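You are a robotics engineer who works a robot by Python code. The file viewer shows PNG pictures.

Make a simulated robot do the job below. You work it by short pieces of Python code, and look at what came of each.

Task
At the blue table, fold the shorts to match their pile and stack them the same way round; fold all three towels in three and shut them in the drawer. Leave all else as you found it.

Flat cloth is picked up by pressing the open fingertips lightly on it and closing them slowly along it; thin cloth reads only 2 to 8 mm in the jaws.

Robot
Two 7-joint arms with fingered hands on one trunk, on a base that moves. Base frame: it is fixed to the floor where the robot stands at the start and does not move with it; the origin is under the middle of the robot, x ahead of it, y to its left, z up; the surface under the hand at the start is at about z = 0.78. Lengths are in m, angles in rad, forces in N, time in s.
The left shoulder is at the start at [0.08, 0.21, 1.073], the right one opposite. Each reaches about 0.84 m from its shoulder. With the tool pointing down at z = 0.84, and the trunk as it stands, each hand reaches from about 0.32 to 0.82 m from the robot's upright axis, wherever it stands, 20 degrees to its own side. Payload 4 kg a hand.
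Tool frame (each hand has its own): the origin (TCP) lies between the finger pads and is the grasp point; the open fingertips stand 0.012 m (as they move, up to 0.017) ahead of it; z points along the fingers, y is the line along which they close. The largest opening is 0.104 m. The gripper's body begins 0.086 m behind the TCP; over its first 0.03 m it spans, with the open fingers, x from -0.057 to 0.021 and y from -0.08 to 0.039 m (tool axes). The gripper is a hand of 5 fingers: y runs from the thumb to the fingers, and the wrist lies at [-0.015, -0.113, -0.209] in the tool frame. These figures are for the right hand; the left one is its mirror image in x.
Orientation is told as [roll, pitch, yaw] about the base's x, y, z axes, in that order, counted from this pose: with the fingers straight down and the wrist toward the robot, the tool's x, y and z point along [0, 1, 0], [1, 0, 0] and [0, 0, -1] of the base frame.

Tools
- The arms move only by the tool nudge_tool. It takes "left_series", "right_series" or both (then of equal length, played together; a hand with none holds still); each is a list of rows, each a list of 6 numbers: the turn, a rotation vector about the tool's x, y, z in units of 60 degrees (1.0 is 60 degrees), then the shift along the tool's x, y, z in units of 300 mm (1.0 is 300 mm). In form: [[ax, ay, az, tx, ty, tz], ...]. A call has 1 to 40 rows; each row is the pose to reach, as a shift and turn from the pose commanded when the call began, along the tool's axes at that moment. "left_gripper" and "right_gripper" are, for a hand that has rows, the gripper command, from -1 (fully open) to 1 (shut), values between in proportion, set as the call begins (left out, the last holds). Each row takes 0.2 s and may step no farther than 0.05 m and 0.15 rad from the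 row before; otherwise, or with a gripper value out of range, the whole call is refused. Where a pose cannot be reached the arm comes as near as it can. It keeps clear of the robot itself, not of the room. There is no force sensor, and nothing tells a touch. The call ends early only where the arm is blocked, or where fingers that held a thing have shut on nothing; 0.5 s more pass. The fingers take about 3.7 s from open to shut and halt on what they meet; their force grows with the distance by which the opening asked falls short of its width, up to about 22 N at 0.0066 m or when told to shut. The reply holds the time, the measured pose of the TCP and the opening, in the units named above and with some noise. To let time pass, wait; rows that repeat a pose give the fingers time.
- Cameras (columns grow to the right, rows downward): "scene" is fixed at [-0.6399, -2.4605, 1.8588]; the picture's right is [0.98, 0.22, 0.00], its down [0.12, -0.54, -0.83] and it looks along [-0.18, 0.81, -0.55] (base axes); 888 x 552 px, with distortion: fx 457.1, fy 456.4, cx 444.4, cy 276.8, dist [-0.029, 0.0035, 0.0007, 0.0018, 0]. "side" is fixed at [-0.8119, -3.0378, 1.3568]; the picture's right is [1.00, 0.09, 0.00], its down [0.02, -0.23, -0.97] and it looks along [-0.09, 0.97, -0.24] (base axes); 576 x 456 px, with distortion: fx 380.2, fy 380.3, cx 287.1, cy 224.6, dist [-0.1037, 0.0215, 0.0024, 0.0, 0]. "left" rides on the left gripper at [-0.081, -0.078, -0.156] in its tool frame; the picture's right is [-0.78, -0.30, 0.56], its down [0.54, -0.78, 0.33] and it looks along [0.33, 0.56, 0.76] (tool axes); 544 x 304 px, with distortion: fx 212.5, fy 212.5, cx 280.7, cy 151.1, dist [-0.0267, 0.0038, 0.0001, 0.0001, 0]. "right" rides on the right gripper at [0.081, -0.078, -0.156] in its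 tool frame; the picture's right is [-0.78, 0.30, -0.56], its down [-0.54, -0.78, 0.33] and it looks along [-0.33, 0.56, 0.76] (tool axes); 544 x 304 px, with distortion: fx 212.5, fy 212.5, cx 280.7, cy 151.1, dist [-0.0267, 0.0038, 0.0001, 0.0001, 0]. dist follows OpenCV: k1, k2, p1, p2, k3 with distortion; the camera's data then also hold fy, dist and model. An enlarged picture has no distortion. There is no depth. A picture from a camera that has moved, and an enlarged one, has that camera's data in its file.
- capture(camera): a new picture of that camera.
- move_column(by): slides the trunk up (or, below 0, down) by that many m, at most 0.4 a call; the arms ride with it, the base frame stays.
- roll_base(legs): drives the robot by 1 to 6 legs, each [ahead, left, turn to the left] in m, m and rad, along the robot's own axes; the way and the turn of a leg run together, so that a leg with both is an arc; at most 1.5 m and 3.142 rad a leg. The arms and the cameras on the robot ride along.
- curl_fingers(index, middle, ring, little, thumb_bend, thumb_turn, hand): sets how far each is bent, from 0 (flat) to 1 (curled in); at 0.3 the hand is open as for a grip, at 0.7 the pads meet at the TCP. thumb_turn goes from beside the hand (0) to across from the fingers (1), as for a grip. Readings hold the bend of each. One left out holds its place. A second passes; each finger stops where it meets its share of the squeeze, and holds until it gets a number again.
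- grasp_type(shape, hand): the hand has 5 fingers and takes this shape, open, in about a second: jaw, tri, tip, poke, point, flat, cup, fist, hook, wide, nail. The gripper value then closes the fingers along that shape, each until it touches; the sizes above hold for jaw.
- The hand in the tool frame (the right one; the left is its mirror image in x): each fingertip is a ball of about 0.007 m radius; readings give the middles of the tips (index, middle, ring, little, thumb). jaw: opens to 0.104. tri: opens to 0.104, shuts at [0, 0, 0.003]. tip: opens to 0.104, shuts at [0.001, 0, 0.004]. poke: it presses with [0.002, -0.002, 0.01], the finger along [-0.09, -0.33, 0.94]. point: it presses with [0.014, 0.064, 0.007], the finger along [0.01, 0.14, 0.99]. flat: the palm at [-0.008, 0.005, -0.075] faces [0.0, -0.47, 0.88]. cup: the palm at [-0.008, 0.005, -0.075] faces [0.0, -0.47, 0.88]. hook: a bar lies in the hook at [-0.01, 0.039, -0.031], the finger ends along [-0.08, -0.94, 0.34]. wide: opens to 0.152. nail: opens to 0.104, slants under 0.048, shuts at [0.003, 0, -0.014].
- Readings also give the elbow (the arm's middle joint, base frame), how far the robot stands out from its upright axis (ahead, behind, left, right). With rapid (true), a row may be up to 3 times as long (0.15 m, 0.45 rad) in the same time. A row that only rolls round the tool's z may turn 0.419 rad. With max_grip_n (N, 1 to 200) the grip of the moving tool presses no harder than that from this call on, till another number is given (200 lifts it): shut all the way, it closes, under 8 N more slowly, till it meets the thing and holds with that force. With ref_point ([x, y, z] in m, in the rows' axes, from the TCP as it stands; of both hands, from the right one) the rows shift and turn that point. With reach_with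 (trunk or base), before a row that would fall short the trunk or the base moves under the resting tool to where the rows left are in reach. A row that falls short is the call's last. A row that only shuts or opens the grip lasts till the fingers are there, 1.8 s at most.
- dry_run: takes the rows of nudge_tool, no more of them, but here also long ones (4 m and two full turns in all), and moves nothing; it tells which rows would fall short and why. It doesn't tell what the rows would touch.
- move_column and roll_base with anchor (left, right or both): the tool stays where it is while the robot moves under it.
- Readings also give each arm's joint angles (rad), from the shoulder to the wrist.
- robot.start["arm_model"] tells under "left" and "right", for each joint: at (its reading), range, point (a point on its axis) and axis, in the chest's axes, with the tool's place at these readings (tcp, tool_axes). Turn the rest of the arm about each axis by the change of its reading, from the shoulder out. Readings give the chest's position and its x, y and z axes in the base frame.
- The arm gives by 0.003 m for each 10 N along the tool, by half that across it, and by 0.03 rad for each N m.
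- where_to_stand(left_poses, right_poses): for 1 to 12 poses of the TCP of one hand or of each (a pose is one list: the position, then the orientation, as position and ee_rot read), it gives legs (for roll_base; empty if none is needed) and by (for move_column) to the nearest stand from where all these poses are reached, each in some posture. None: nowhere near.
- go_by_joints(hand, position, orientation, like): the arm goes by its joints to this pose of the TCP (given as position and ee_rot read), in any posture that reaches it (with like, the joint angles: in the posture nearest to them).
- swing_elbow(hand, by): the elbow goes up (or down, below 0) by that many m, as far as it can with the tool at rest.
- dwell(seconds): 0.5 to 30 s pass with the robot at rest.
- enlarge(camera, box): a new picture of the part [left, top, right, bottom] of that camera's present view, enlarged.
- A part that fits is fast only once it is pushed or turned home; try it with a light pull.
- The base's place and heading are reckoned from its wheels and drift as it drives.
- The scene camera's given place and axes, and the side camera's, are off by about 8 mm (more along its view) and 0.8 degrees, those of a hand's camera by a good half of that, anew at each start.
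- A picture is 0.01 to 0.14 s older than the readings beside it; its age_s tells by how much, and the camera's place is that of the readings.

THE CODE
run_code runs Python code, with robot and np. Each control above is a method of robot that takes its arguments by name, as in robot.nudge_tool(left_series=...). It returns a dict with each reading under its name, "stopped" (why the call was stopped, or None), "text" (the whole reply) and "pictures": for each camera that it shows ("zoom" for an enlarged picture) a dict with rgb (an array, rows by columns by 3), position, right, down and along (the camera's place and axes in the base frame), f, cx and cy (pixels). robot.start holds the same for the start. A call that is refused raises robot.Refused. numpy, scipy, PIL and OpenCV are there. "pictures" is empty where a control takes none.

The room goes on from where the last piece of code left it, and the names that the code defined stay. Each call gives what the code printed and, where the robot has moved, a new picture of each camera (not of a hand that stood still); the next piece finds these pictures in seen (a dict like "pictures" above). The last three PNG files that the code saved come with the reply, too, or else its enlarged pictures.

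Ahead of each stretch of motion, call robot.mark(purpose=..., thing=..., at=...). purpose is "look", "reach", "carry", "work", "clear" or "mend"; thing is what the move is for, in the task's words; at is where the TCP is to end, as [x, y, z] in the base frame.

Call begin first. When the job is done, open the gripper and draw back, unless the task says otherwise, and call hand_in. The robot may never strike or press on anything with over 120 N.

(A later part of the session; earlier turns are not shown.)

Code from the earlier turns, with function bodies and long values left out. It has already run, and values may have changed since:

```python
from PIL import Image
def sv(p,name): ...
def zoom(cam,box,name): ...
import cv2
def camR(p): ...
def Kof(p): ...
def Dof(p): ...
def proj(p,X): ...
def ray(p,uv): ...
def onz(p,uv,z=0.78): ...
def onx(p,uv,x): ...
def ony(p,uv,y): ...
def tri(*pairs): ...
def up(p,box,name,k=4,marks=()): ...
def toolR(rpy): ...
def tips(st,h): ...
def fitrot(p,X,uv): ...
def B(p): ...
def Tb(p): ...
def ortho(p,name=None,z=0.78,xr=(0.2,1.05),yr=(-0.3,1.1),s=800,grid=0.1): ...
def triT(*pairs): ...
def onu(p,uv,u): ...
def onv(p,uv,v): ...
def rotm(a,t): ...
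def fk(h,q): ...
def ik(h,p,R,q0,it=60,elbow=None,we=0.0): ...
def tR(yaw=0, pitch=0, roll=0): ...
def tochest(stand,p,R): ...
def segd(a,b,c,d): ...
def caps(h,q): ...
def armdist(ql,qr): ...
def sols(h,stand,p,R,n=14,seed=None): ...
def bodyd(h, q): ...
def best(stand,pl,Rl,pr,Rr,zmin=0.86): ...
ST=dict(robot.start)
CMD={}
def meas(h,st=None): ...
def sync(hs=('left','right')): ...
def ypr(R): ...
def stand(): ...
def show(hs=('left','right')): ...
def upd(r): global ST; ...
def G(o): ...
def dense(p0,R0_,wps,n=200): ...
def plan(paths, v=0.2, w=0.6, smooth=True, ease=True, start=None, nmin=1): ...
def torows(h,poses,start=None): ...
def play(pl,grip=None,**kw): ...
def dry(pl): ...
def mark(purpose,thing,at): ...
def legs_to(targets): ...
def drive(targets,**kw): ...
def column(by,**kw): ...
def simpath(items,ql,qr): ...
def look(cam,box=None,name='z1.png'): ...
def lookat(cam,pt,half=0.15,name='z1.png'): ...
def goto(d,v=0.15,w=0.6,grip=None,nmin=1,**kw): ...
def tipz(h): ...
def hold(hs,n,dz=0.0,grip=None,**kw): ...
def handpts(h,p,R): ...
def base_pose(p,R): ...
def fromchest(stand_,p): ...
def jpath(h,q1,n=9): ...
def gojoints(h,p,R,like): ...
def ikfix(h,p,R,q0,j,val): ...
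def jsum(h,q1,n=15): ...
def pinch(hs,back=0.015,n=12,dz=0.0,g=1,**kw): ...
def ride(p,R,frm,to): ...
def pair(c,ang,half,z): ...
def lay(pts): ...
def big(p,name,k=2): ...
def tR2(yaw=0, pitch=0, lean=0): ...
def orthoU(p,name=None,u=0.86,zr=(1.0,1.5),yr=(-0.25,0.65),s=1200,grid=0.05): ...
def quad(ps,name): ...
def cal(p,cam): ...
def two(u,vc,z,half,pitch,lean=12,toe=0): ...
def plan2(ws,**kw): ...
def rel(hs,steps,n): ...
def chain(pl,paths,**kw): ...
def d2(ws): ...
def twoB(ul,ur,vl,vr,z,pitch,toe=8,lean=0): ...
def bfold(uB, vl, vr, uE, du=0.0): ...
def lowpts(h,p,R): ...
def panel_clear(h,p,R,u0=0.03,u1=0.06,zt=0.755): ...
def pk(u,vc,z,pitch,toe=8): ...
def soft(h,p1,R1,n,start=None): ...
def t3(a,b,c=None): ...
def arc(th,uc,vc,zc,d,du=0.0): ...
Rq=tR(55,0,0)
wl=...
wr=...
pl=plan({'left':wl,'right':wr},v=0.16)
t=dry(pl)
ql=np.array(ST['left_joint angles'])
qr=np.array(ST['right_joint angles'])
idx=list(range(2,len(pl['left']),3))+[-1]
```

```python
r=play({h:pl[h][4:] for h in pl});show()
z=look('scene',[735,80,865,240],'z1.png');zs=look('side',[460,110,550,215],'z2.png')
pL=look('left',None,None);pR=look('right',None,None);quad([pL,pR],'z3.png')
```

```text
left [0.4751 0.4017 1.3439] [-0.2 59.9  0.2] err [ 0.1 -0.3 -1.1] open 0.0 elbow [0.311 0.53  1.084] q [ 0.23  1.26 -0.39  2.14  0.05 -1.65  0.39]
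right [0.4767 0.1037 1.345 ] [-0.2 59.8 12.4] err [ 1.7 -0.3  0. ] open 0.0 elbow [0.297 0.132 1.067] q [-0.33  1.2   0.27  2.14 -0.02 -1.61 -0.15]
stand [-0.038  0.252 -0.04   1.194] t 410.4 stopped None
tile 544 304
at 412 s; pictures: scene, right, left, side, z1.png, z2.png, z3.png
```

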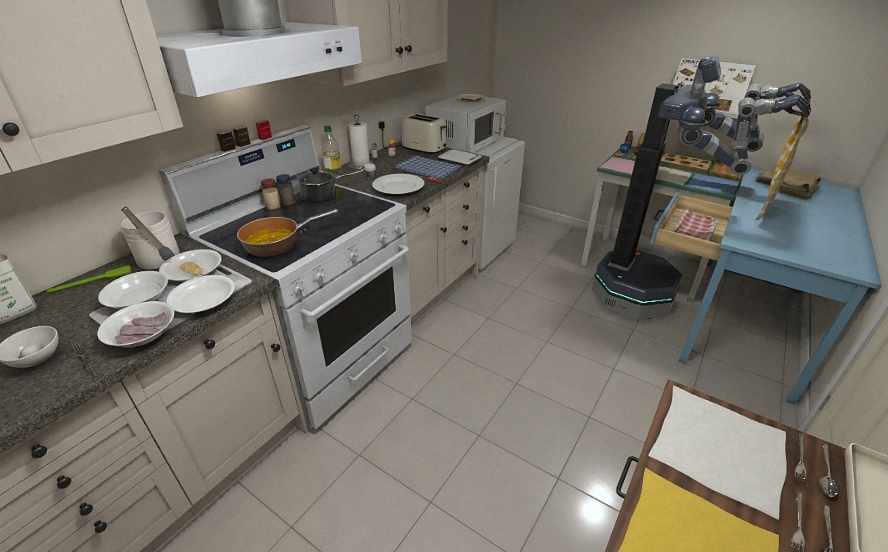

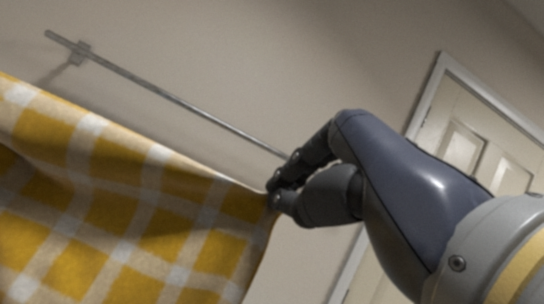

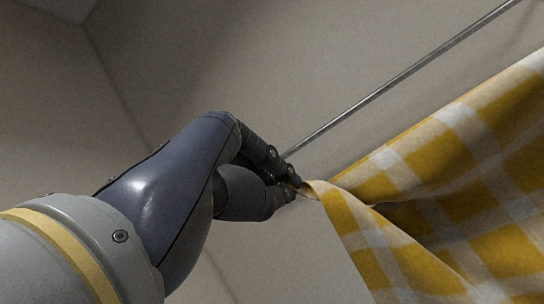

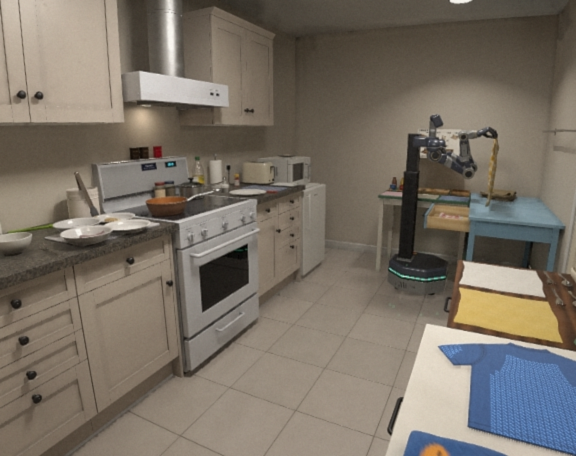

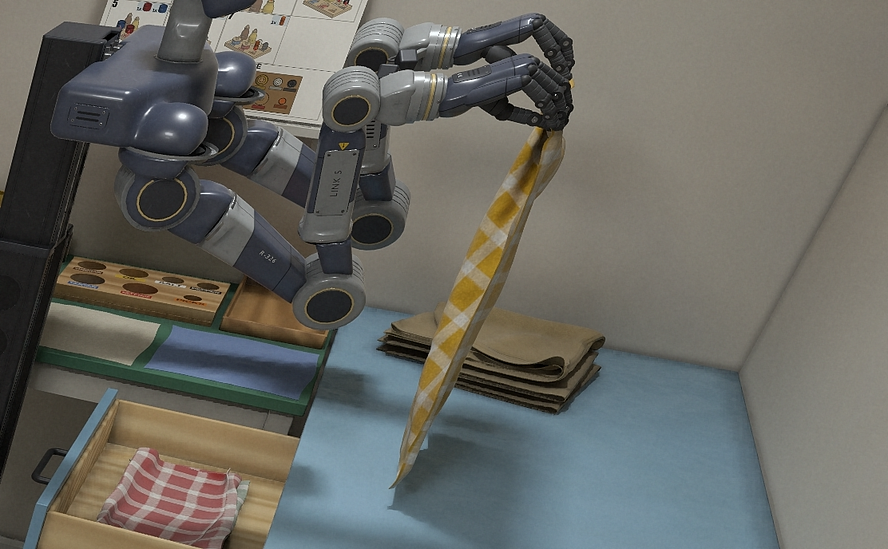

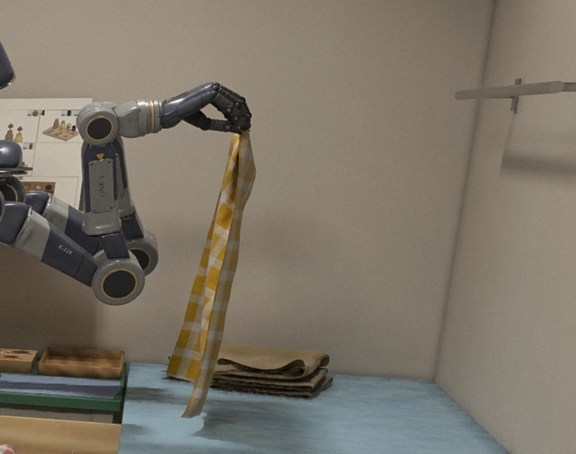

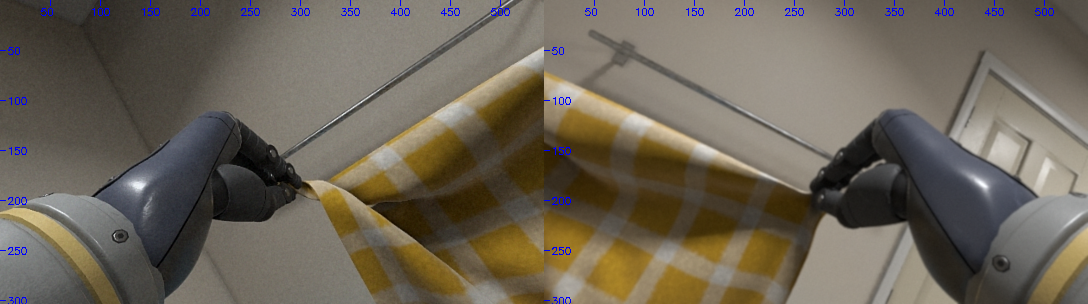

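```python
zl=look('left',[260,130,440,260],'z1.png')
zl2=look('left',[270,160,350,220],'z2.png')
zs=look('side',[475,125,515,212],'z3.png')
```

```text
at 415 s; pictures: z1.png, z2.png, z3.png
```

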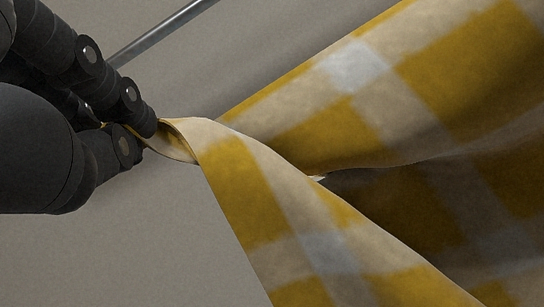

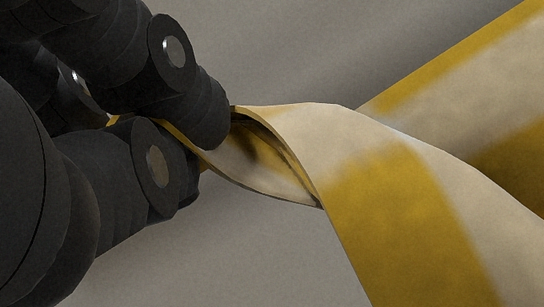

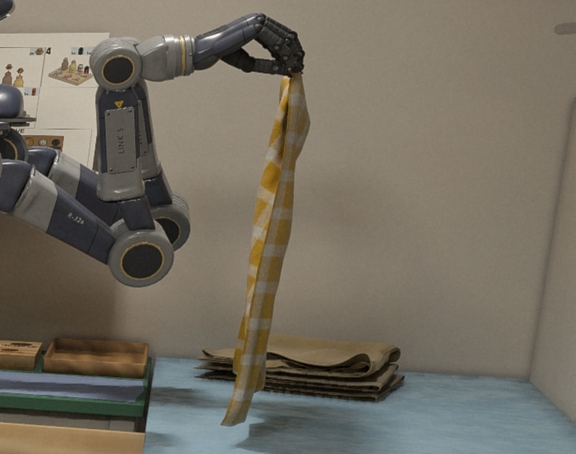

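```python
c=np.array([0.477,0.104,1.345])
wl=[]
for th,d,R_ in [(66,0.293,tR(0,42,-28)),(43,0.29,tR(0,22,-58)),(22,0.288,tR(0,4,-86))]:
    wl.append((c+[0,d*np.sin(np.radians(th)),-d*np.cos(np.radians(th))],R_))
pl=plan({'left':wl},v=0.14)
t=dry(pl);print(len(pl['left']),t[:200])
ql=np.array(ST['left_joint angles']);qr=np.array(ST['right_joint angles'])
idx=list(range(2,len(pl['left']),3))+[-1]
simpath([(stand(),*pl['left'][i],*CMD['right']) for i in idx],ql,qr)
if t.startswith('every'):
    mark('mend','yellow towel',wl[-1][0])
    r=play(pl);show()
z=look('scene',[745,100,845,230],'z1.png');zs=look('side',[465,120,535,212],'z2.png')
pL=look('left',None,'z3.png')
```

```text
16 every row is in reach
left fingertips at the last pose, as now bent (base frame): [[0.524, 0.017, 1.086], [0.524, 0.019, 1.065], [0.525, 0.023, 1.049], [0.533, 0.035, 1.035], [0.521, 0.021, 1.075]]
[0.48 0.39 1.28] [0.47 0.1  1.34] err 0.000 0.000 arm 0.141 body 0.192 elz 1.03 1.06 [ 0.2  1.  -0.3  2.2  0.3 -1.6  0.4] [-0.3  1.2  0.3  2.1 -0.  -1.6 -0.2]
[0.48 0.37 1.21] [0.47 0.1  1.34] err 0.000 0.000 arm 0.176 body 0.228 elz 0.97 1.06 [ 0.2  0.8 -0.1  2.1  0.6 -1.5  0.4] [-0.3  1.2  0.3  2.1 -0.  -1.6 -0.2]
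[0.48 0.33 1.16] [0.47 0.1  1.34] err 0.000 0.000 arm 0.198 body 0.224 elz 0.94 1.06 [ 0.2  0.6 -0.1  2.1  0.8 -1.4  0.5] [-0.3  1.2  0.3  2.1 -0.  -1.6 -0.2]
[0.48 0.28 1.11] [0.47 0.1  1.34] err 0.000 0.000 arm 0.153 body 0.212 elz 0.92 1.06 [ 0.1  0.5 -0.   1.9  0.9 -1.2  0.5] [-0.3  1.2  0.3  2.1 -0.  -1.6 -0.2]
[0.48 0.22 1.08] [0.47 0.1  1.34] err 0.000 0.000 arm 0.114 body 0.196 elz 0.90 1.06 [-0.1  0.3 -0.   1.8  1.1 -1.   0.6] [-0.3  1.2  0.3  2.1 -0.  -1.6 -0.2]
[0.48 0.21 1.08] [0.47 0.1  1.34] err 0.000 0.000 arm 0.108 body 0.195 elz 0.90 1.06 [-0.1  0.3 -0.1  1.8  1.1 -0.9  0.6] [-0.3  1.2  0.3  2.1 -0.  -1.6 -0.2]
left [0.4788 0.2125 1.0762] [  0.4   4.3 -86. ] err [ 1.8  0.6 -1.8] open 0.0 elbow [0.114 0.458 0.902] q [-0.04  0.31 -0.09  1.78  1.12 -0.91  0.59]
right [0.4767 0.1031 1.3452] [-0.2 59.8 12.4] err [ 1.7 -0.9  0.2] open 0.0 elbow [0.297 0.132 1.067] q [-0.33  1.2   0.27  2.14 -0.02 -1.61 -0.15]
stand [-0.038  0.252 -0.04   1.194] t 419.8 stopped None
at 421 s; pictures: scene, left, side, z1.png, z2.png, z3.png
```

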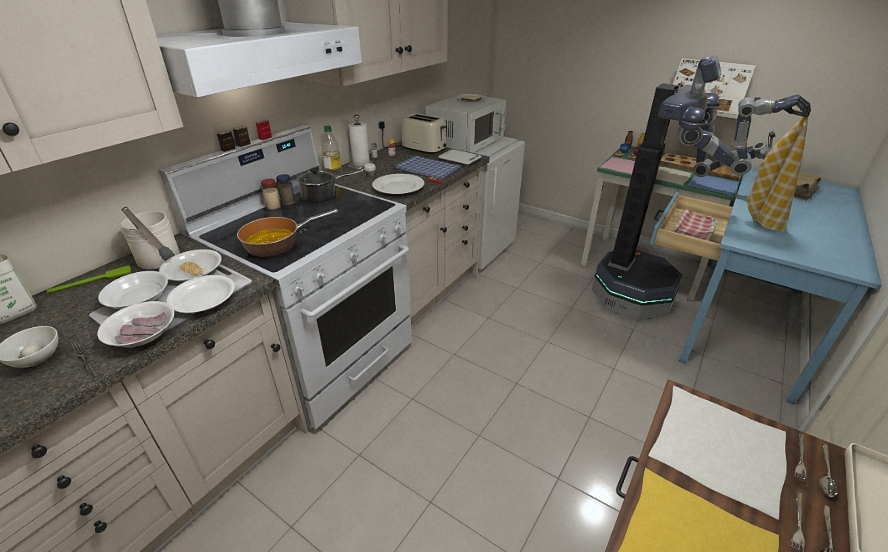

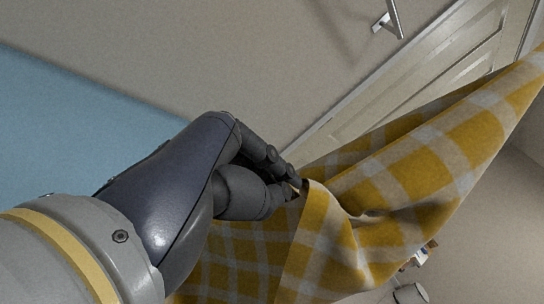

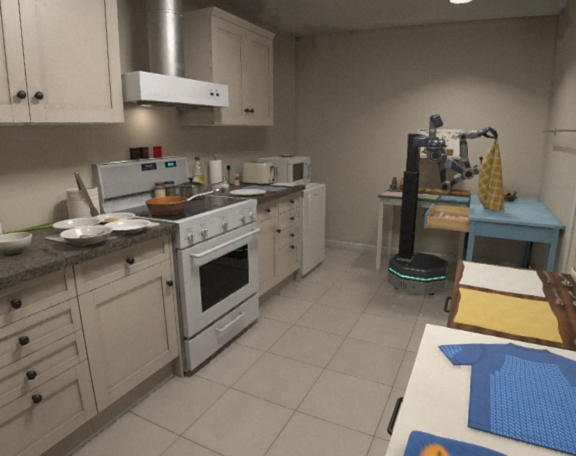

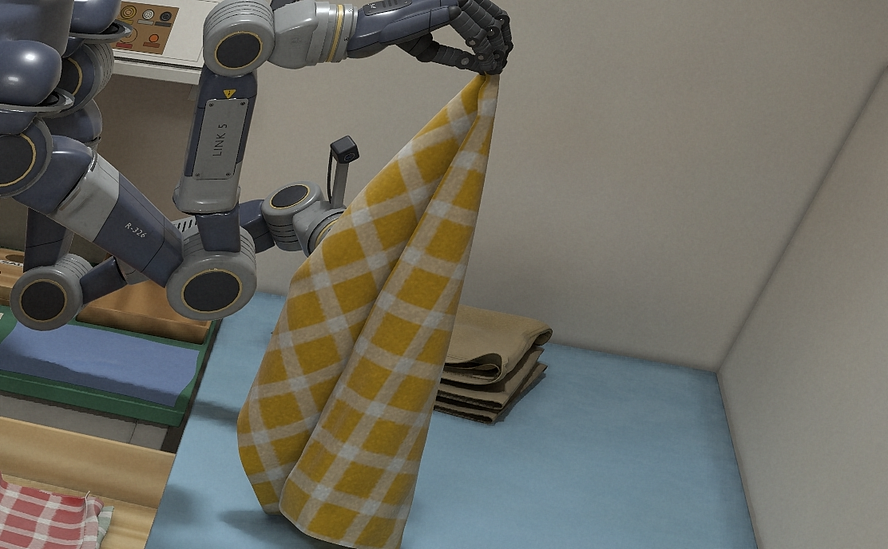

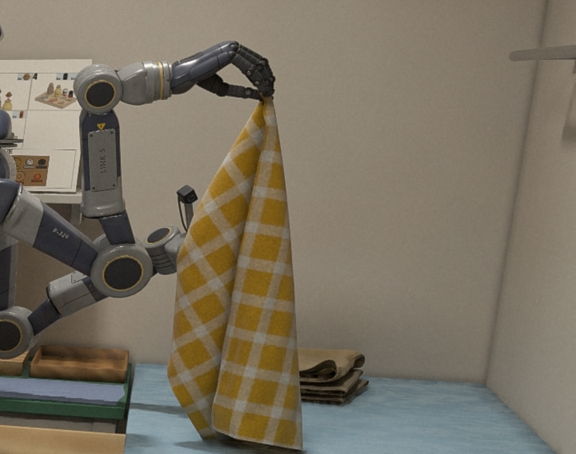

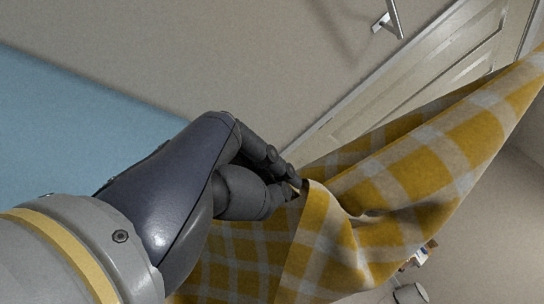

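```python
import inspect
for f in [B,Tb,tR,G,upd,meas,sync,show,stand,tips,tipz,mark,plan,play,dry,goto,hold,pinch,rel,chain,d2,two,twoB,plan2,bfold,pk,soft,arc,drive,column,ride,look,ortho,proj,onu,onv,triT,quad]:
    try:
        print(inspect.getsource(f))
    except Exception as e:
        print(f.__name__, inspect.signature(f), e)
show()
```

```text
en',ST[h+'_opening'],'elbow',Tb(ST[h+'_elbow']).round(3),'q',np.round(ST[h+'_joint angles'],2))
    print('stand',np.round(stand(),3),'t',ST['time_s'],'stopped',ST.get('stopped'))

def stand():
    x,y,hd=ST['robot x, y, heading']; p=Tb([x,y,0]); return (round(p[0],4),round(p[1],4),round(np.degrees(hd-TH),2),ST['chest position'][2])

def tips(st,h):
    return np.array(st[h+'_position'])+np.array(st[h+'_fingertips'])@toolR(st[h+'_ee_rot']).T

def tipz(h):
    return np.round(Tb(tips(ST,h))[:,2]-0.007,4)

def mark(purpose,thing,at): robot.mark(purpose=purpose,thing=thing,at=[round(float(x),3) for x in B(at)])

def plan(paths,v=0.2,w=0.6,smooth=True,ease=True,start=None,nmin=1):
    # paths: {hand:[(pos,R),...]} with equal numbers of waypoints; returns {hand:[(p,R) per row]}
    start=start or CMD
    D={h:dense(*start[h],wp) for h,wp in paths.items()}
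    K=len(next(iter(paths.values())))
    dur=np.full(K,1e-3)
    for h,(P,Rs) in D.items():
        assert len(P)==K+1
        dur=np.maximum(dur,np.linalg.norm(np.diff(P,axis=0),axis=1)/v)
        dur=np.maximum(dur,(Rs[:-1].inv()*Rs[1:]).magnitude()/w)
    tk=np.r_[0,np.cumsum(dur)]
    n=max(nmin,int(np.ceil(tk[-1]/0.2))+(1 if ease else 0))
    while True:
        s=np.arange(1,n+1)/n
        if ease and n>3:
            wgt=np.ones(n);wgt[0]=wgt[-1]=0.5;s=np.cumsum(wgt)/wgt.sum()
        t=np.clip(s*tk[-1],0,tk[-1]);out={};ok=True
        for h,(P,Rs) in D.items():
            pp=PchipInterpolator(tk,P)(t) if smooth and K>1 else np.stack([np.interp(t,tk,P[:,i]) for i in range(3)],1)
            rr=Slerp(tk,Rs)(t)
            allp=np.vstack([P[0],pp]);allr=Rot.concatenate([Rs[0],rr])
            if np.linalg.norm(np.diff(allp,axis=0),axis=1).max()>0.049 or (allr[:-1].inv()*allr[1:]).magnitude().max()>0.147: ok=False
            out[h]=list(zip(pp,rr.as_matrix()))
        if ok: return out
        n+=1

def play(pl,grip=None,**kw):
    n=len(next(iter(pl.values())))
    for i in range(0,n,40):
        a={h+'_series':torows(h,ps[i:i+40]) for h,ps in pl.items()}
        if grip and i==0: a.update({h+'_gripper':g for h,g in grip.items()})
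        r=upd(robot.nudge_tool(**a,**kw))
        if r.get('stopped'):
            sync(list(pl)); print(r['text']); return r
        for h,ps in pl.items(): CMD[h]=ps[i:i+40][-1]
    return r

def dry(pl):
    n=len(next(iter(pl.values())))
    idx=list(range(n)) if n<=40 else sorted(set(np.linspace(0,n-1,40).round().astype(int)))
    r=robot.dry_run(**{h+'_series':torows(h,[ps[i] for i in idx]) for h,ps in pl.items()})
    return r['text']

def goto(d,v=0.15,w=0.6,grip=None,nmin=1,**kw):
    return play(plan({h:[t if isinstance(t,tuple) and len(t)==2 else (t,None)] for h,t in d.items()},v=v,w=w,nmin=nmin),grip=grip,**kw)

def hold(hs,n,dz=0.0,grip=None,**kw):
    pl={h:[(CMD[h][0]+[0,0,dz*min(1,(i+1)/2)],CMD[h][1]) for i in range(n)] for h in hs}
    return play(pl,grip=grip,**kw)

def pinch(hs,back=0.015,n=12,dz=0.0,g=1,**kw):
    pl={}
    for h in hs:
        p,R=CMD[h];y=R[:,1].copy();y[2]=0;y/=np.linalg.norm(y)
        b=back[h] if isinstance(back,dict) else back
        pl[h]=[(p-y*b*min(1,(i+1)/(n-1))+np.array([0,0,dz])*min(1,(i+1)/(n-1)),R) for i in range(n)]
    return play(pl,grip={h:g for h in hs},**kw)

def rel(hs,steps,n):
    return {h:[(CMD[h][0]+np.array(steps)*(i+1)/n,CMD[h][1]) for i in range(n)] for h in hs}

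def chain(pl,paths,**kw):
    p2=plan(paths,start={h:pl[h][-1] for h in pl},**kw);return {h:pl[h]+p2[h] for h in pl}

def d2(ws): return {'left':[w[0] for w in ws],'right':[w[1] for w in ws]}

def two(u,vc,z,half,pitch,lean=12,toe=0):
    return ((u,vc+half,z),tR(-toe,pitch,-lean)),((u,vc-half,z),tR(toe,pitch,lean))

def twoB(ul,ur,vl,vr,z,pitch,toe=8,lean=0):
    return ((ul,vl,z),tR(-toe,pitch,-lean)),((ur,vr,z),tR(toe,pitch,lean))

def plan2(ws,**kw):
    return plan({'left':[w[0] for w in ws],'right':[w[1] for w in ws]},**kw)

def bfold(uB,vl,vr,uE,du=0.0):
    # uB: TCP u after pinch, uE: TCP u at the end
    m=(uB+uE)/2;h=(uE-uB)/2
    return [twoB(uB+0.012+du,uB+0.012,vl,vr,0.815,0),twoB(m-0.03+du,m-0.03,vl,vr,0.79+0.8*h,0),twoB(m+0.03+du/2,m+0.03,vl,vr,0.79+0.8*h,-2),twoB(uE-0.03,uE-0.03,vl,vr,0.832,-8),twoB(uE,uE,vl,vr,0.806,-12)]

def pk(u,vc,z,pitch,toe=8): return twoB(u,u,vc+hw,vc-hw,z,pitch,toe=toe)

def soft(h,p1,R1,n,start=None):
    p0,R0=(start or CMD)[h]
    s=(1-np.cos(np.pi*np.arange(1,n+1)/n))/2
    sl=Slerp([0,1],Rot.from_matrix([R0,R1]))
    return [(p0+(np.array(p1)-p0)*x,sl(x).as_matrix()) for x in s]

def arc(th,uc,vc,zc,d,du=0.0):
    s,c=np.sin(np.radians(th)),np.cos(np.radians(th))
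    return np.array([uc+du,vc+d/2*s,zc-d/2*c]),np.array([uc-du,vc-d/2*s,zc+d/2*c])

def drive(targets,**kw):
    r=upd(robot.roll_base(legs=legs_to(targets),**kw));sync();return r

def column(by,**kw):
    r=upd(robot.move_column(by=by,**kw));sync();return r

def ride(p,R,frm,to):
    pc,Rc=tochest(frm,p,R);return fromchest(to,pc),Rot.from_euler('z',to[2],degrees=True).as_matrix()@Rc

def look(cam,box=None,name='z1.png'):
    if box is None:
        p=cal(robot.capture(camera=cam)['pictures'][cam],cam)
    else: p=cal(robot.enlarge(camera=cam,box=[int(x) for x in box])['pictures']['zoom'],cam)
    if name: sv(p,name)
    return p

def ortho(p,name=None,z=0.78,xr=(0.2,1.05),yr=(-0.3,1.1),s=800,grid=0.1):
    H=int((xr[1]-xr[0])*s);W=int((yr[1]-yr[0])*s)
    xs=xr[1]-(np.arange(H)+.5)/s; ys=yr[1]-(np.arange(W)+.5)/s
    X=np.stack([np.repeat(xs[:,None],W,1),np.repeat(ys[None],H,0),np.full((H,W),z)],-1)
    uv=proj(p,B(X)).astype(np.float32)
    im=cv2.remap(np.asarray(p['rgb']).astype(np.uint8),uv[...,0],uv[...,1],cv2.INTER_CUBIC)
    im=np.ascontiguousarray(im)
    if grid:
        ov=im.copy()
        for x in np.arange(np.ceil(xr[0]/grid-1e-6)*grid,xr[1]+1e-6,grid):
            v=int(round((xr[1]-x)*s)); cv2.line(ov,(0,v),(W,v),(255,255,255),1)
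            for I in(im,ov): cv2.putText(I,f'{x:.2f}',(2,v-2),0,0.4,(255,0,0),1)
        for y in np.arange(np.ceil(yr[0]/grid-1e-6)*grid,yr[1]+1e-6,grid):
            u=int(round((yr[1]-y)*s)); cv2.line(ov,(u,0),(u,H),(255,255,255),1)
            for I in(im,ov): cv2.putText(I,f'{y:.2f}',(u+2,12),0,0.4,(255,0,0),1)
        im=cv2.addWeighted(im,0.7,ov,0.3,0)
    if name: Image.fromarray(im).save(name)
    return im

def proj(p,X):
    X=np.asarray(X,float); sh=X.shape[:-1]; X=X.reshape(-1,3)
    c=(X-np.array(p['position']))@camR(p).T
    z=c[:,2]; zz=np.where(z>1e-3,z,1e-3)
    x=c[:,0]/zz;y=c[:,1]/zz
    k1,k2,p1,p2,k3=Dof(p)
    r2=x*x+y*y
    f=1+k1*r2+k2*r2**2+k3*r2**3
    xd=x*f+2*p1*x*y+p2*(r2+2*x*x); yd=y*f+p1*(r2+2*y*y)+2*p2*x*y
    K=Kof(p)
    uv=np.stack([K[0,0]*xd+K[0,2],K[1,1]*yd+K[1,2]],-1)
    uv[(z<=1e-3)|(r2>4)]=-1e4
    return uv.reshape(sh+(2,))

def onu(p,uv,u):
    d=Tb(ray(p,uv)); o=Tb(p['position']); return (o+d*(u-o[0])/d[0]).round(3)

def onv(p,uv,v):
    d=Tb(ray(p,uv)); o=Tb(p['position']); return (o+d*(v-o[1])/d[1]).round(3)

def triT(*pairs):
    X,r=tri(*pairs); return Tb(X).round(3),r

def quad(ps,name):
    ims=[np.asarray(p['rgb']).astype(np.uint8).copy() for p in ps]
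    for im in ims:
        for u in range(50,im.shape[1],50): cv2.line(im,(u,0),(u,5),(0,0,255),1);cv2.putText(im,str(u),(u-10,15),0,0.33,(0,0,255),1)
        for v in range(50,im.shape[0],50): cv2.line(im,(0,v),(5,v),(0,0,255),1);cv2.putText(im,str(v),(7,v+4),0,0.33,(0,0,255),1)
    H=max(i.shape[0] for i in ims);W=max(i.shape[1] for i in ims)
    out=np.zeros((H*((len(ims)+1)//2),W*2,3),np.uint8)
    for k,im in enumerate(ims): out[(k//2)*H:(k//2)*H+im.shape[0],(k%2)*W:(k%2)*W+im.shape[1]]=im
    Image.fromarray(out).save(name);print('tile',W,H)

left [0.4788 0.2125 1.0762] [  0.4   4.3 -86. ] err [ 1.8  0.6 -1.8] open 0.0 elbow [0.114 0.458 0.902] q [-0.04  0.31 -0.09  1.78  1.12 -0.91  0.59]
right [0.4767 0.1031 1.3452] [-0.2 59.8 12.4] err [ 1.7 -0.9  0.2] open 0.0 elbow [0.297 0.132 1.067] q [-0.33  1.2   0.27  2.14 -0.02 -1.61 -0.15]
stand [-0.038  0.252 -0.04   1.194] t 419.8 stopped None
at 421 s; pictures: none, as the robot has not moved
```

```python
a=look('scene',[735,95,855,235],'z1.png');b=look('side',[455,115,545,215],'z2.png')
pl_=look('left',None,None);pr_=look('right',None,None);quad([pl_,pr_],'z3.png')
print(Tb(tips(ST,'left')).round(3))
```

```text
tile 544 304
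[[0.481 0.207 1.085]
 [0.481 0.208 1.064]
 [0.48  0.213 1.048]
 [0.483 0.228 1.035]
 [0.479 0.211 1.075]]
at 425 s; pictures: z1.png, z2.png, z3.png
```

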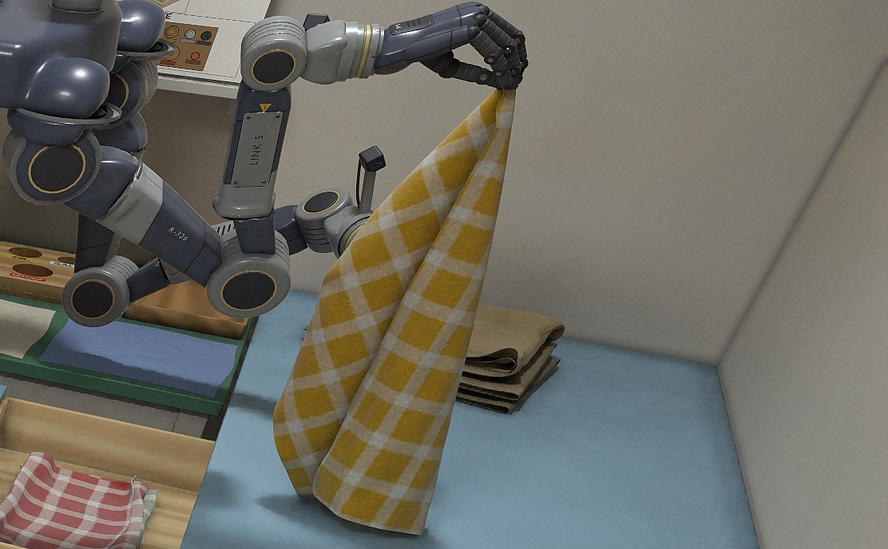

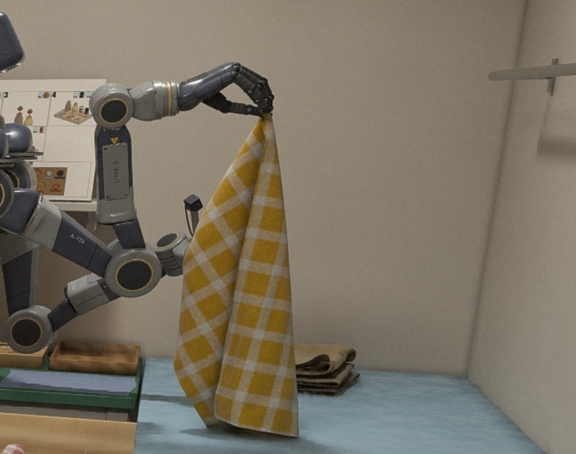

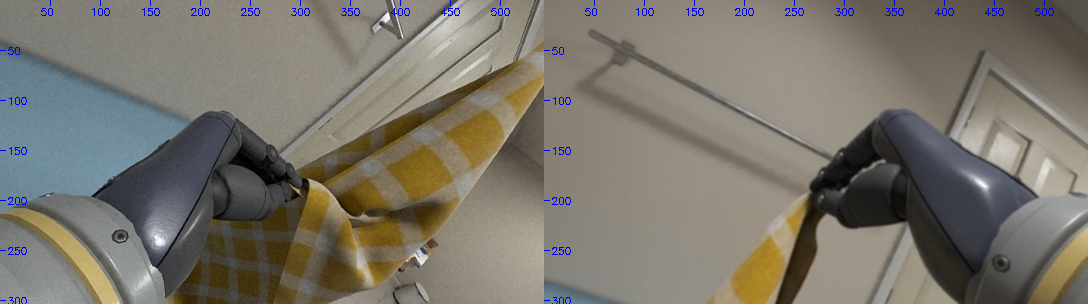

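```python
a=look('left',[230,110,430,300],'z1.png');b=look('right',[200,150,350,304],'z2.png')
print(Tb(pl_['position']).round(3),Tb(pl_['along']).round(2),Tb(pl_['right']).round(2),Tb(pl_['down']).round(2))
print(CMD['left'][1].round(2))
```

```text
[0.396 0.363 1.161] [ 0.59 -0.72 -0.36] [-0.34 -0.62  0.7 ] [-0.73 -0.3  -0.61]
[[ 0.07  1.    0.  ]
 [ 0.07  0.   -1.  ]
 [-1.    0.07 -0.07]]
at 426 s; pictures: z1.png, z2.png
```

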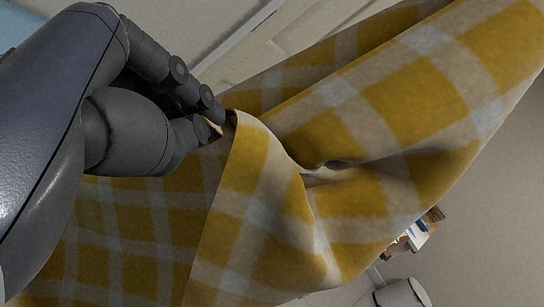

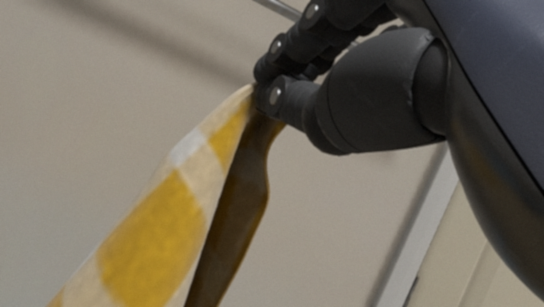

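```python
p,R=CMD['left']
mark('mend','yellow towel',p+np.array([0,0.08,0]))
pl={'left':[(p+np.array([0,0.004*(i+1),0]),R) for i in range(4)]}
pl=chain(pl,{'left':[(p+np.array([0,0.08,0]),R)]},v=0.08)
print(dry(pl)[:100])
r=play(pl,grip={'left':G(0.06)})
upd(robot.dwell(seconds=1.0))
show()
a=look('left',None,None);quad([a],'z1.png');b=look('left',[200,60,544,304],'z2.png');c=look('scene',[735,95,855,235],'z3.png')
```

```text
every row is in reach
left fingertips at the last pose, as now bent (base frame): [[0.553, 0.092, 1.
left [0.4782 0.293  1.0769] [  0.4   4.2 -85.9] err [ 1.2  1.2 -1.1] open 0.0602 elbow [0.113 0.468 0.902] q [ 0.12  0.32  0.01  1.78  1.28 -1.13  0.49]
right [0.4767 0.1032 1.3452] [-0.2 59.8 12.4] err [ 1.7 -0.8  0.2] open 0.0 elbow [0.297 0.132 1.067] q [-0.33  1.2   0.27  2.14 -0.02 -1.61 -0.15]
stand [-0.038  0.252 -0.04   1.194] t 429.8 stopped None
tile 544 304
at 431 s; pictures: scene, left, side, z1.png, z2.png, z3.png
```

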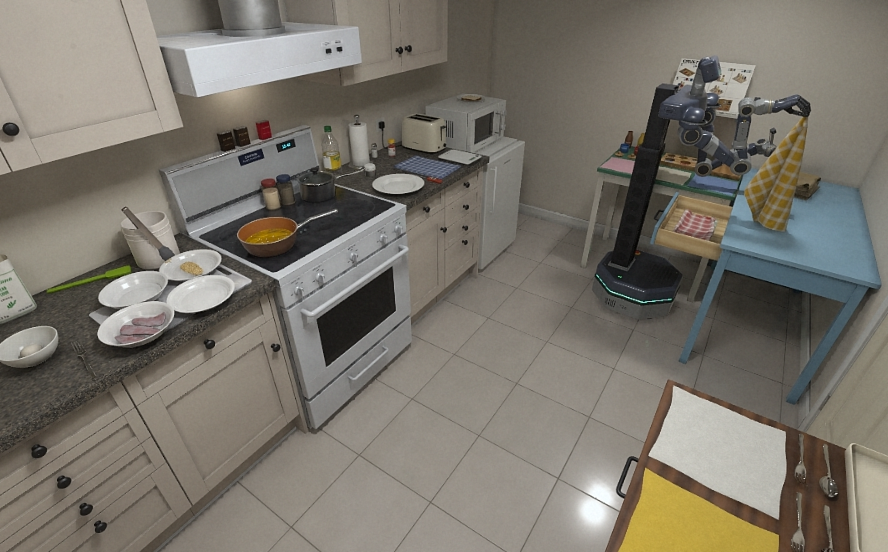

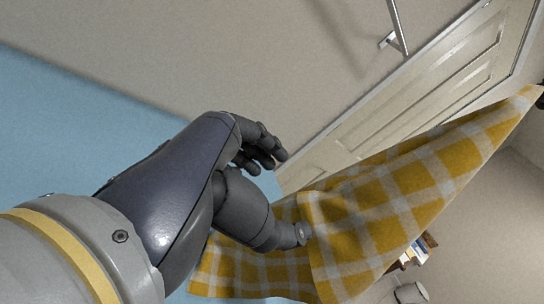

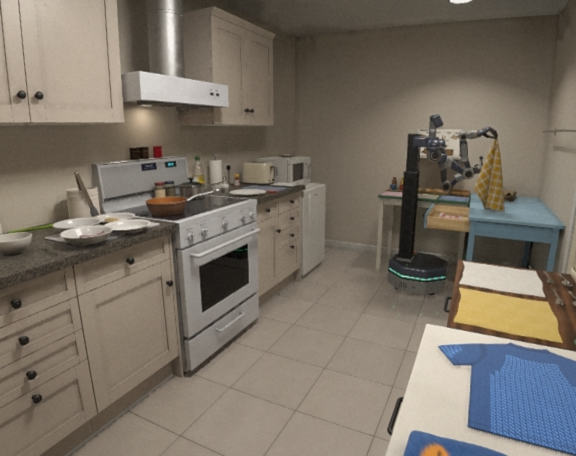

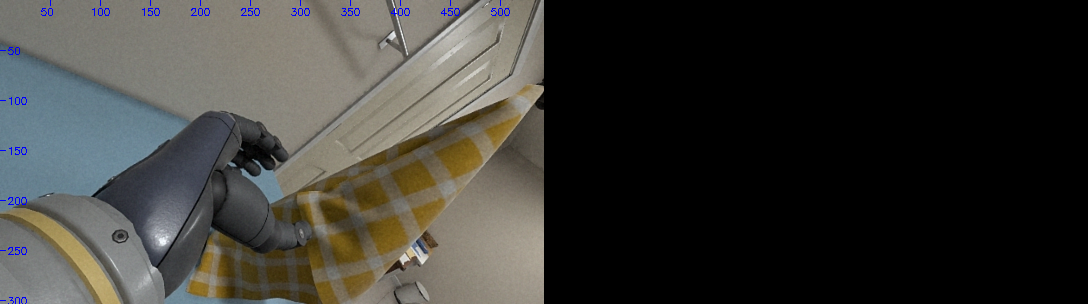

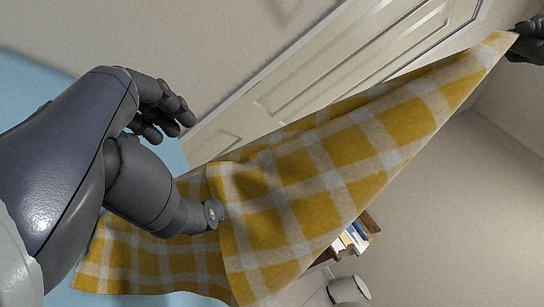

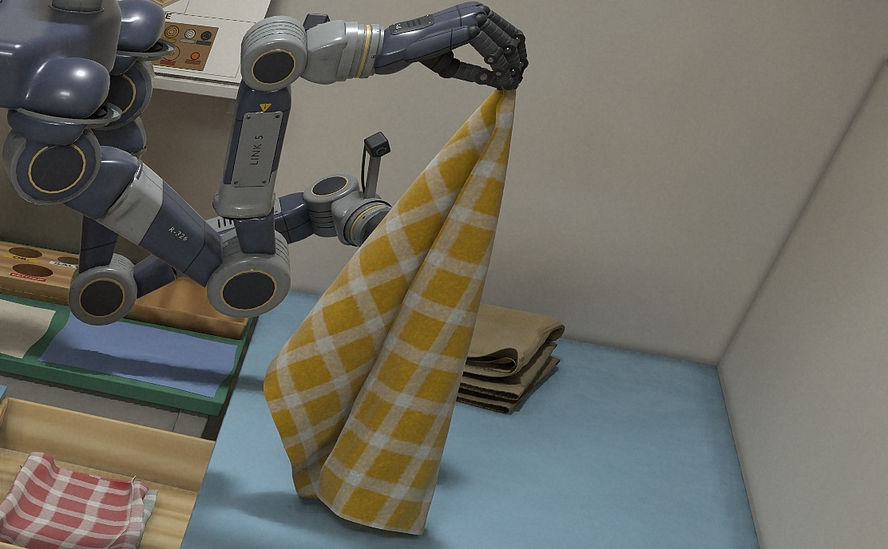

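```python
L1=look('left',None,None)
b=look('left',[260,150,400,290],'z1.png');L1z=b;c=look('left',[330,70,544,220],'z2.png');d=look('right',[100,150,300,304],'z3.png')
print(Tb(L1['position']).round(3))
```

```text
[0.395 0.444 1.161]
at 433 s; pictures: z1.png, z2.png, z3.png
```

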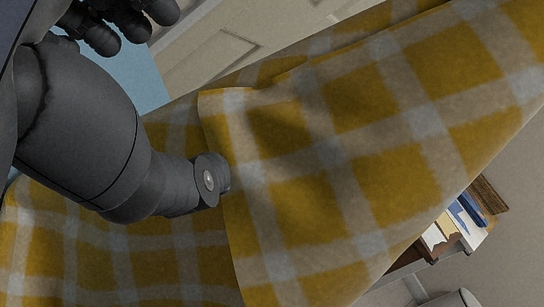

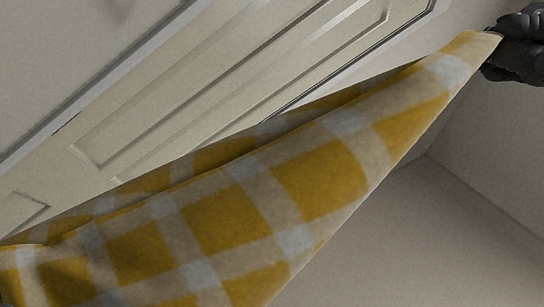

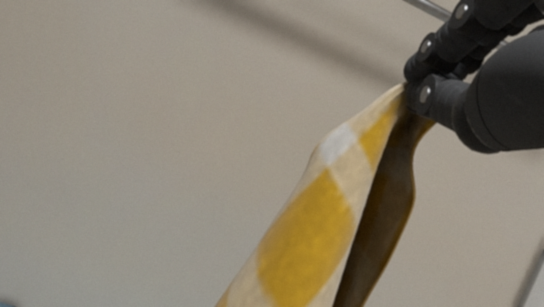

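```python
from scipy.optimize import least_squares
pts={(0,0):(233,100),(1,0):(302,80),(2,0):(385,42),(3,0):(470,5),(0,1):(252,175),(1,1):(330,155),(2,1):(420,122),(3,1):(525,85),(0,2):(277,268),(1,2):(360,245),(2,2):(455,200)}
def sft(p,pts,per=0.0533,d0=0.35):
    ks=list(pts);o=Tb(p['position']);D={k:Tb(ray(p,pts[k])) for k in ks};D={k:d/np.linalg.norm(d) for k,d in D.items()}
    def X(x): return {k:o+D[k]*x[i] for i,k in enumerate(ks)}
    def res(x):
        P=X(x);r=[]
        for a in ks:
            for d,w in(((1,0),1),((0,1),1),((1,1),0.5),((1,-1),0.5)):
                b=(a[0]+d[0],a[1]+d[1])
                if b in P: r.append(w*(np.linalg.norm(P[a]-P[b])-per*np.hypot(*d)))
            for d in((1,0),(0,1)):
                b=(a[0]+d[0],a[1]+d[1]);c=(a[0]-d[0],a[1]-d[1])
                if b in P and c in P: r.extend(0.1*(P[b]+P[c]-2*P[a]))
        return np.array(r)
    out=[]
    rng=np.random.default_rng(0)
    for t in range(20):
        g=rng.normal(0,0.03,2)
        s=least_squares(res,[d0+g@np.array(k) for k in ks])
        out.append((s.cost,X(s.x)))
    out.sort(key=lambda t:t[0]);return out
o=sft(L1z,pts)
last=None
for c,P in o:
    if last is None or abs(c-last)>1e-7:
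        print('cost',np.sqrt(2*c).round(4));print({k:v.round(3).tolist() for k,v in P.items()});last=c
oo=Tb(L1z['position']);d=Tb(ray(L1z,(198,91)));d/=np.linalg.norm(d)
for t in np.arange(0.28,0.42,0.02): print(round(t,2),(oo+d*t).round(3),np.linalg.norm(oo+d*t-CMD['right'][0]).round(3))
im=np.asarray(L1z['rgb']).astype(np.uint8).copy();im=cv2.resize(im,None,fx=2,fy=2,interpolation=cv2.INTER_CUBIC);im=np.clip(im*1.5,0,255).astype(np.uint8)
for k,v in pts.items(): cv2.circle(im,(2*v[0],2*v[1]),3,(255,0,0),-1)
Image.fromarray(im).save('z1.png')
```

```text
cost 0.0076
{(0, 0): [0.523, 0.151, 1.035], (1, 0): [0.509, 0.146, 1.085], (2, 0): [0.501, 0.139, 1.142], (3, 0): [0.493, 0.135, 1.192], (0, 1): [0.47, 0.158, 1.026], (1, 1): [0.458, 0.153, 1.077], (2, 1): [0.45, 0.149, 1.13], (3, 1): [0.441, 0.144, 1.183], (0, 2): [0.417, 0.166, 1.019], (1, 2): [0.409, 0.173, 1.072], (2, 2): [0.408, 0.181, 1.125]}
cost 0.0113
{(0, 0): [0.522, 0.153, 1.036], (1, 0): [0.507, 0.15, 1.086], (2, 0): [0.499, 0.145, 1.142], (3, 0): [0.493, 0.135, 1.192], (0, 1): [0.471, 0.157, 1.026], (1, 1): [0.457, 0.157, 1.078], (2, 1): [0.449, 0.153, 1.131], (3, 1): [0.441, 0.144, 1.183], (0, 2): [0.419, 0.151, 1.012], (1, 2): [0.411, 0.141, 1.061], (2, 2): [0.411, 0.121, 1.117]}
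cost 0.0122
{(0, 0): [0.523, 0.152, 1.035], (1, 0): [0.508, 0.149, 1.086], (2, 0): [0.499, 0.146, 1.142], (3, 0): [0.483, 0.168, 1.188], (0, 1): [0.471, 0.156, 1.025], (1, 1): [0.457, 0.155, 1.078], (2, 1): [0.449, 0.15, 1.13], (3, 1): [0.442, 0.135, 1.183], (0, 2): [0.419, 0.15, 1.011], (1, 2): [0.411, 0.139, 1.061], (2, 2): [0.411, 0.118, 1.117]}
cost 0.0128
{(0, 0): [0.514, 0.172, 1.044], (1, 0): [0.496, 0.179, 1.093], (2, 0): [0.49, 0.172, 1.144], (3, 0): [0.489, 0.148, 1.19], (0, 1): [0.472, 0.153, 1.024], (1, 1): [0.459, 0.148, 1.076], (2, 1): [0.452, 0.139, 1.129], (3, 1): [0.444, 0.127, 1.184], (0, 2): [0.419, 0.147, 1.01], (1, 2): [0.411, 0.131, 1.058], (2, 2): [0.412, 0.11, 1.115]}
cost 0.0132
{(0, 0): [0.509, 0.184, 1.049], (1, 0): [0.508, 0.147, 1.085], (2, 0): [0.501, 0.141, 1.142], (3, 0): [0.494, 0.134, 1.192], (0, 1): [0.471, 0.156, 1.026], (1, 1): [0.458, 0.154, 1.077], (2, 1): [0.449, 0.15, 1.13], (3, 1): [0.441, 0.142, 1.183], (0, 2): [0.419, 0.148, 1.01], (1, 2): [0.411, 0.138, 1.061], (2, 2): [0.411, 0.119, 1.117]}
cost 0.0143
{(0, 0): [0.495, 0.214, 1.062], (1, 0): [0.499, 0.172, 1.092], (2, 0): [0.496, 0.155, 1.143], (3, 0): [0.494, 0.132, 1.192], (0, 1): [0.465, 0.18, 1.037], (1, 1): [0.459, 0.145, 1.075], (2, 1): [0.452, 0.134, 1.129], (3, 1): [0.443, 0.13, 1.184], (0, 2): [0.418, 0.162, 1.017], (1, 2): [0.412, 0.13, 1.058], (2, 2): [0.412, 0.108, 1.115]}
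0.28 [0.512 0.217 1.046] 0.322
0.3 [0.52  0.201 1.037] 0.326
0.32 [0.528 0.185 1.029] 0.33
0.34 [0.537 0.168 1.021] 0.336
0.36 [0.545 0.152 1.013] 0.343
0.38 [0.553 0.136 1.004] 0.351
0.4 [0.562 0.12  0.996] 0.36
at 433 s; pictures: z1.png
```

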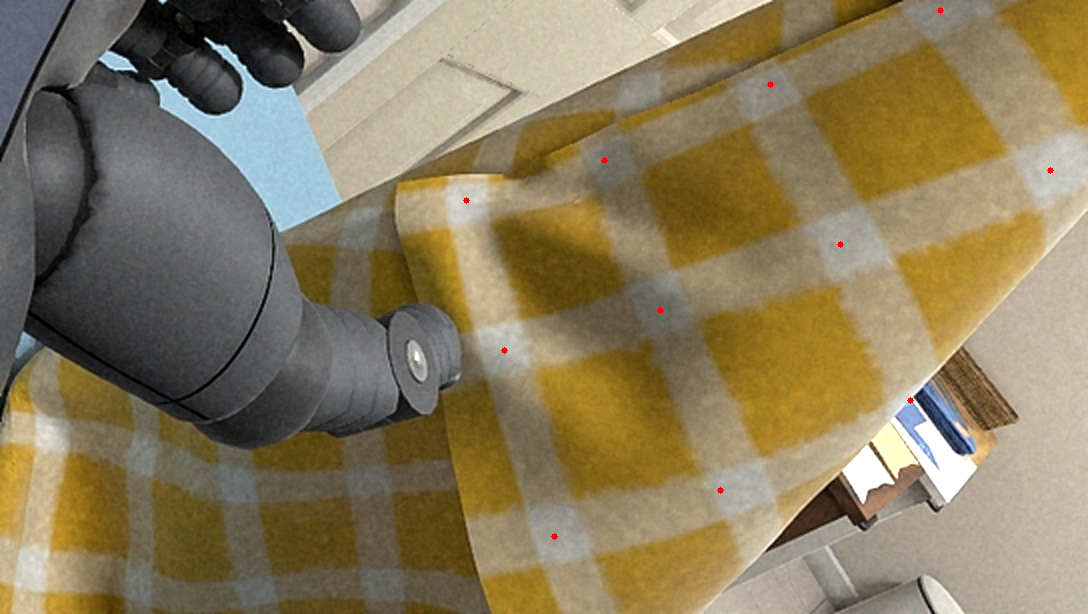

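```python
for h in ('left','right'):
    print(h,[np.round(j['range'],2).tolist() for j in robot.start['arm_model'][h]['joints']] if 'joints' in robot.start['arm_model'][h] else robot.start['arm_model'][h].keys())
for z,pit,yaw in[(1.43,60,55),(1.43,70,55),(1.43,75,60),(1.42,60,45)]:
    pl=plan({'right':[((0.477,0.104,z),tR(yaw,pit,12))]},v=0.1,w=0.5)
    print(z,pit,yaw,dry(pl)[:600]);print()
```

```text
left dict_keys(['at', 'range', 'point', 'axis', 'slides', 'tcp', 'tool_axes'])
right dict_keys(['at', 'range', 'point', 'axis', 'slides', 'tcp', 'tool_axes'])
1.43 60 55 every row is in reach
right fingertips at the last pose, as now bent (base frame): [[0.482, -0.071, 1.43], [0.494, -0.082, 1.429], [0.501, -0.098, 1.426], [0.506, -0.117, 1.432], [0.482, -0.08, 1.422]]

1.43 70 55 every row is in reach
right fingertips at the last pose, as now bent (base frame): [[0.481, -0.071, 1.431], [0.494, -0.082, 1.43], [0.501, -0.098, 1.427], [0.505, -0.117, 1.432], [0.483, -0.079, 1.421]]

1.43 75 60 every row is in reach
right fingertips at the last pose, as now bent (base frame): [[0.481, -0.072, 1.431], [0.494, -0.081, 1.431], [0.503, -0.096, 1.428], [0.508, -0.115, 1.432], [0.483, -0.078, 1.422]]

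1.42 60 45 every row is in reach
right fingertips at the last pose, as now bent (base frame): [[0.483, -0.071, 1.421], [0.493, -0.084, 1.419], [0.497, -0.101, 1.416], [0.499, -0.12, 1.422], [0.482, -0.08, 1.412]]

at 433 s; pictures: scene, side
```

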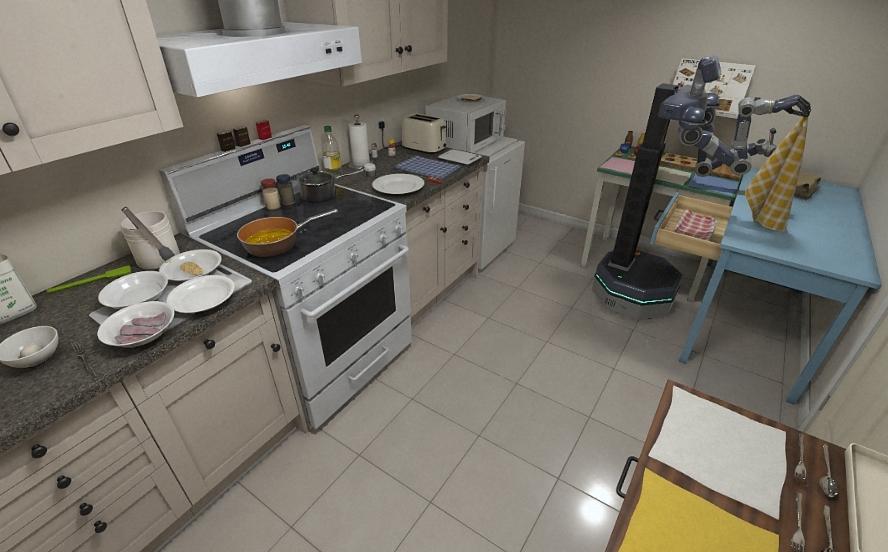

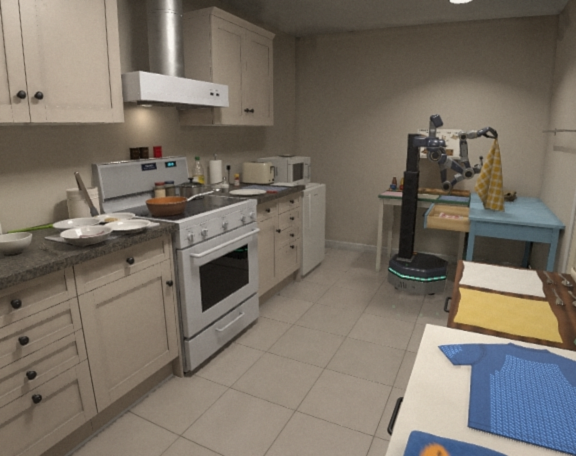

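```python
pR=(0.477,0.104,1.43);RR=tR(58,60,12)
pL=(0.478,0.295,1.135);RL=tR(-10,2,-88)
pl=plan({'right':[((0.477,0.104,1.40),tR(18,60,12)),(pR,RR)],'left':[((0.478,0.295,1.11),tR(-3,3,-87)),(pL,RL)]},v=0.1,w=0.4)
t=dry(pl);print(t[:80],len(pl['left']))
if t.startswith('every'):
    mark('mend','yellow towel',pR)
    play(pl)
    upd(robot.dwell(seconds=1.5))
    show()
    L2=look('left',None,None);quad([L2],'z1.png');S2=look('scene',[735,80,855,235],'z2.png');D2=look('side',[455,105,545,215],'z3.png')
```

```text
every row is in reach
left fingertips at the last pose, as now bent (base frame) 14
left [0.4791 0.295  1.1337] [ -9.7   2.3 -87.8] err [ 1.1  0.  -1.3] open 0.0602 elbow [0.177 0.48  0.926] q [ 0.16  0.55  0.02  1.68  1.37 -1.34  0.62]
right [0.4785 0.1032 1.4305] [57.9 60.1 12.4] err [ 1.5 -0.8  0.5] open 0.0 elbow [0.342 0.025 1.18 ] q [ 0.08  1.58  0.52  1.25  1.15 -1.81 -0.36]
stand [-0.038  0.252 -0.04   1.193] t 438.6 stopped None
tile 544 304
at 440 s; pictures: scene, right, left, side, z1.png, z2.png, z3.png
```

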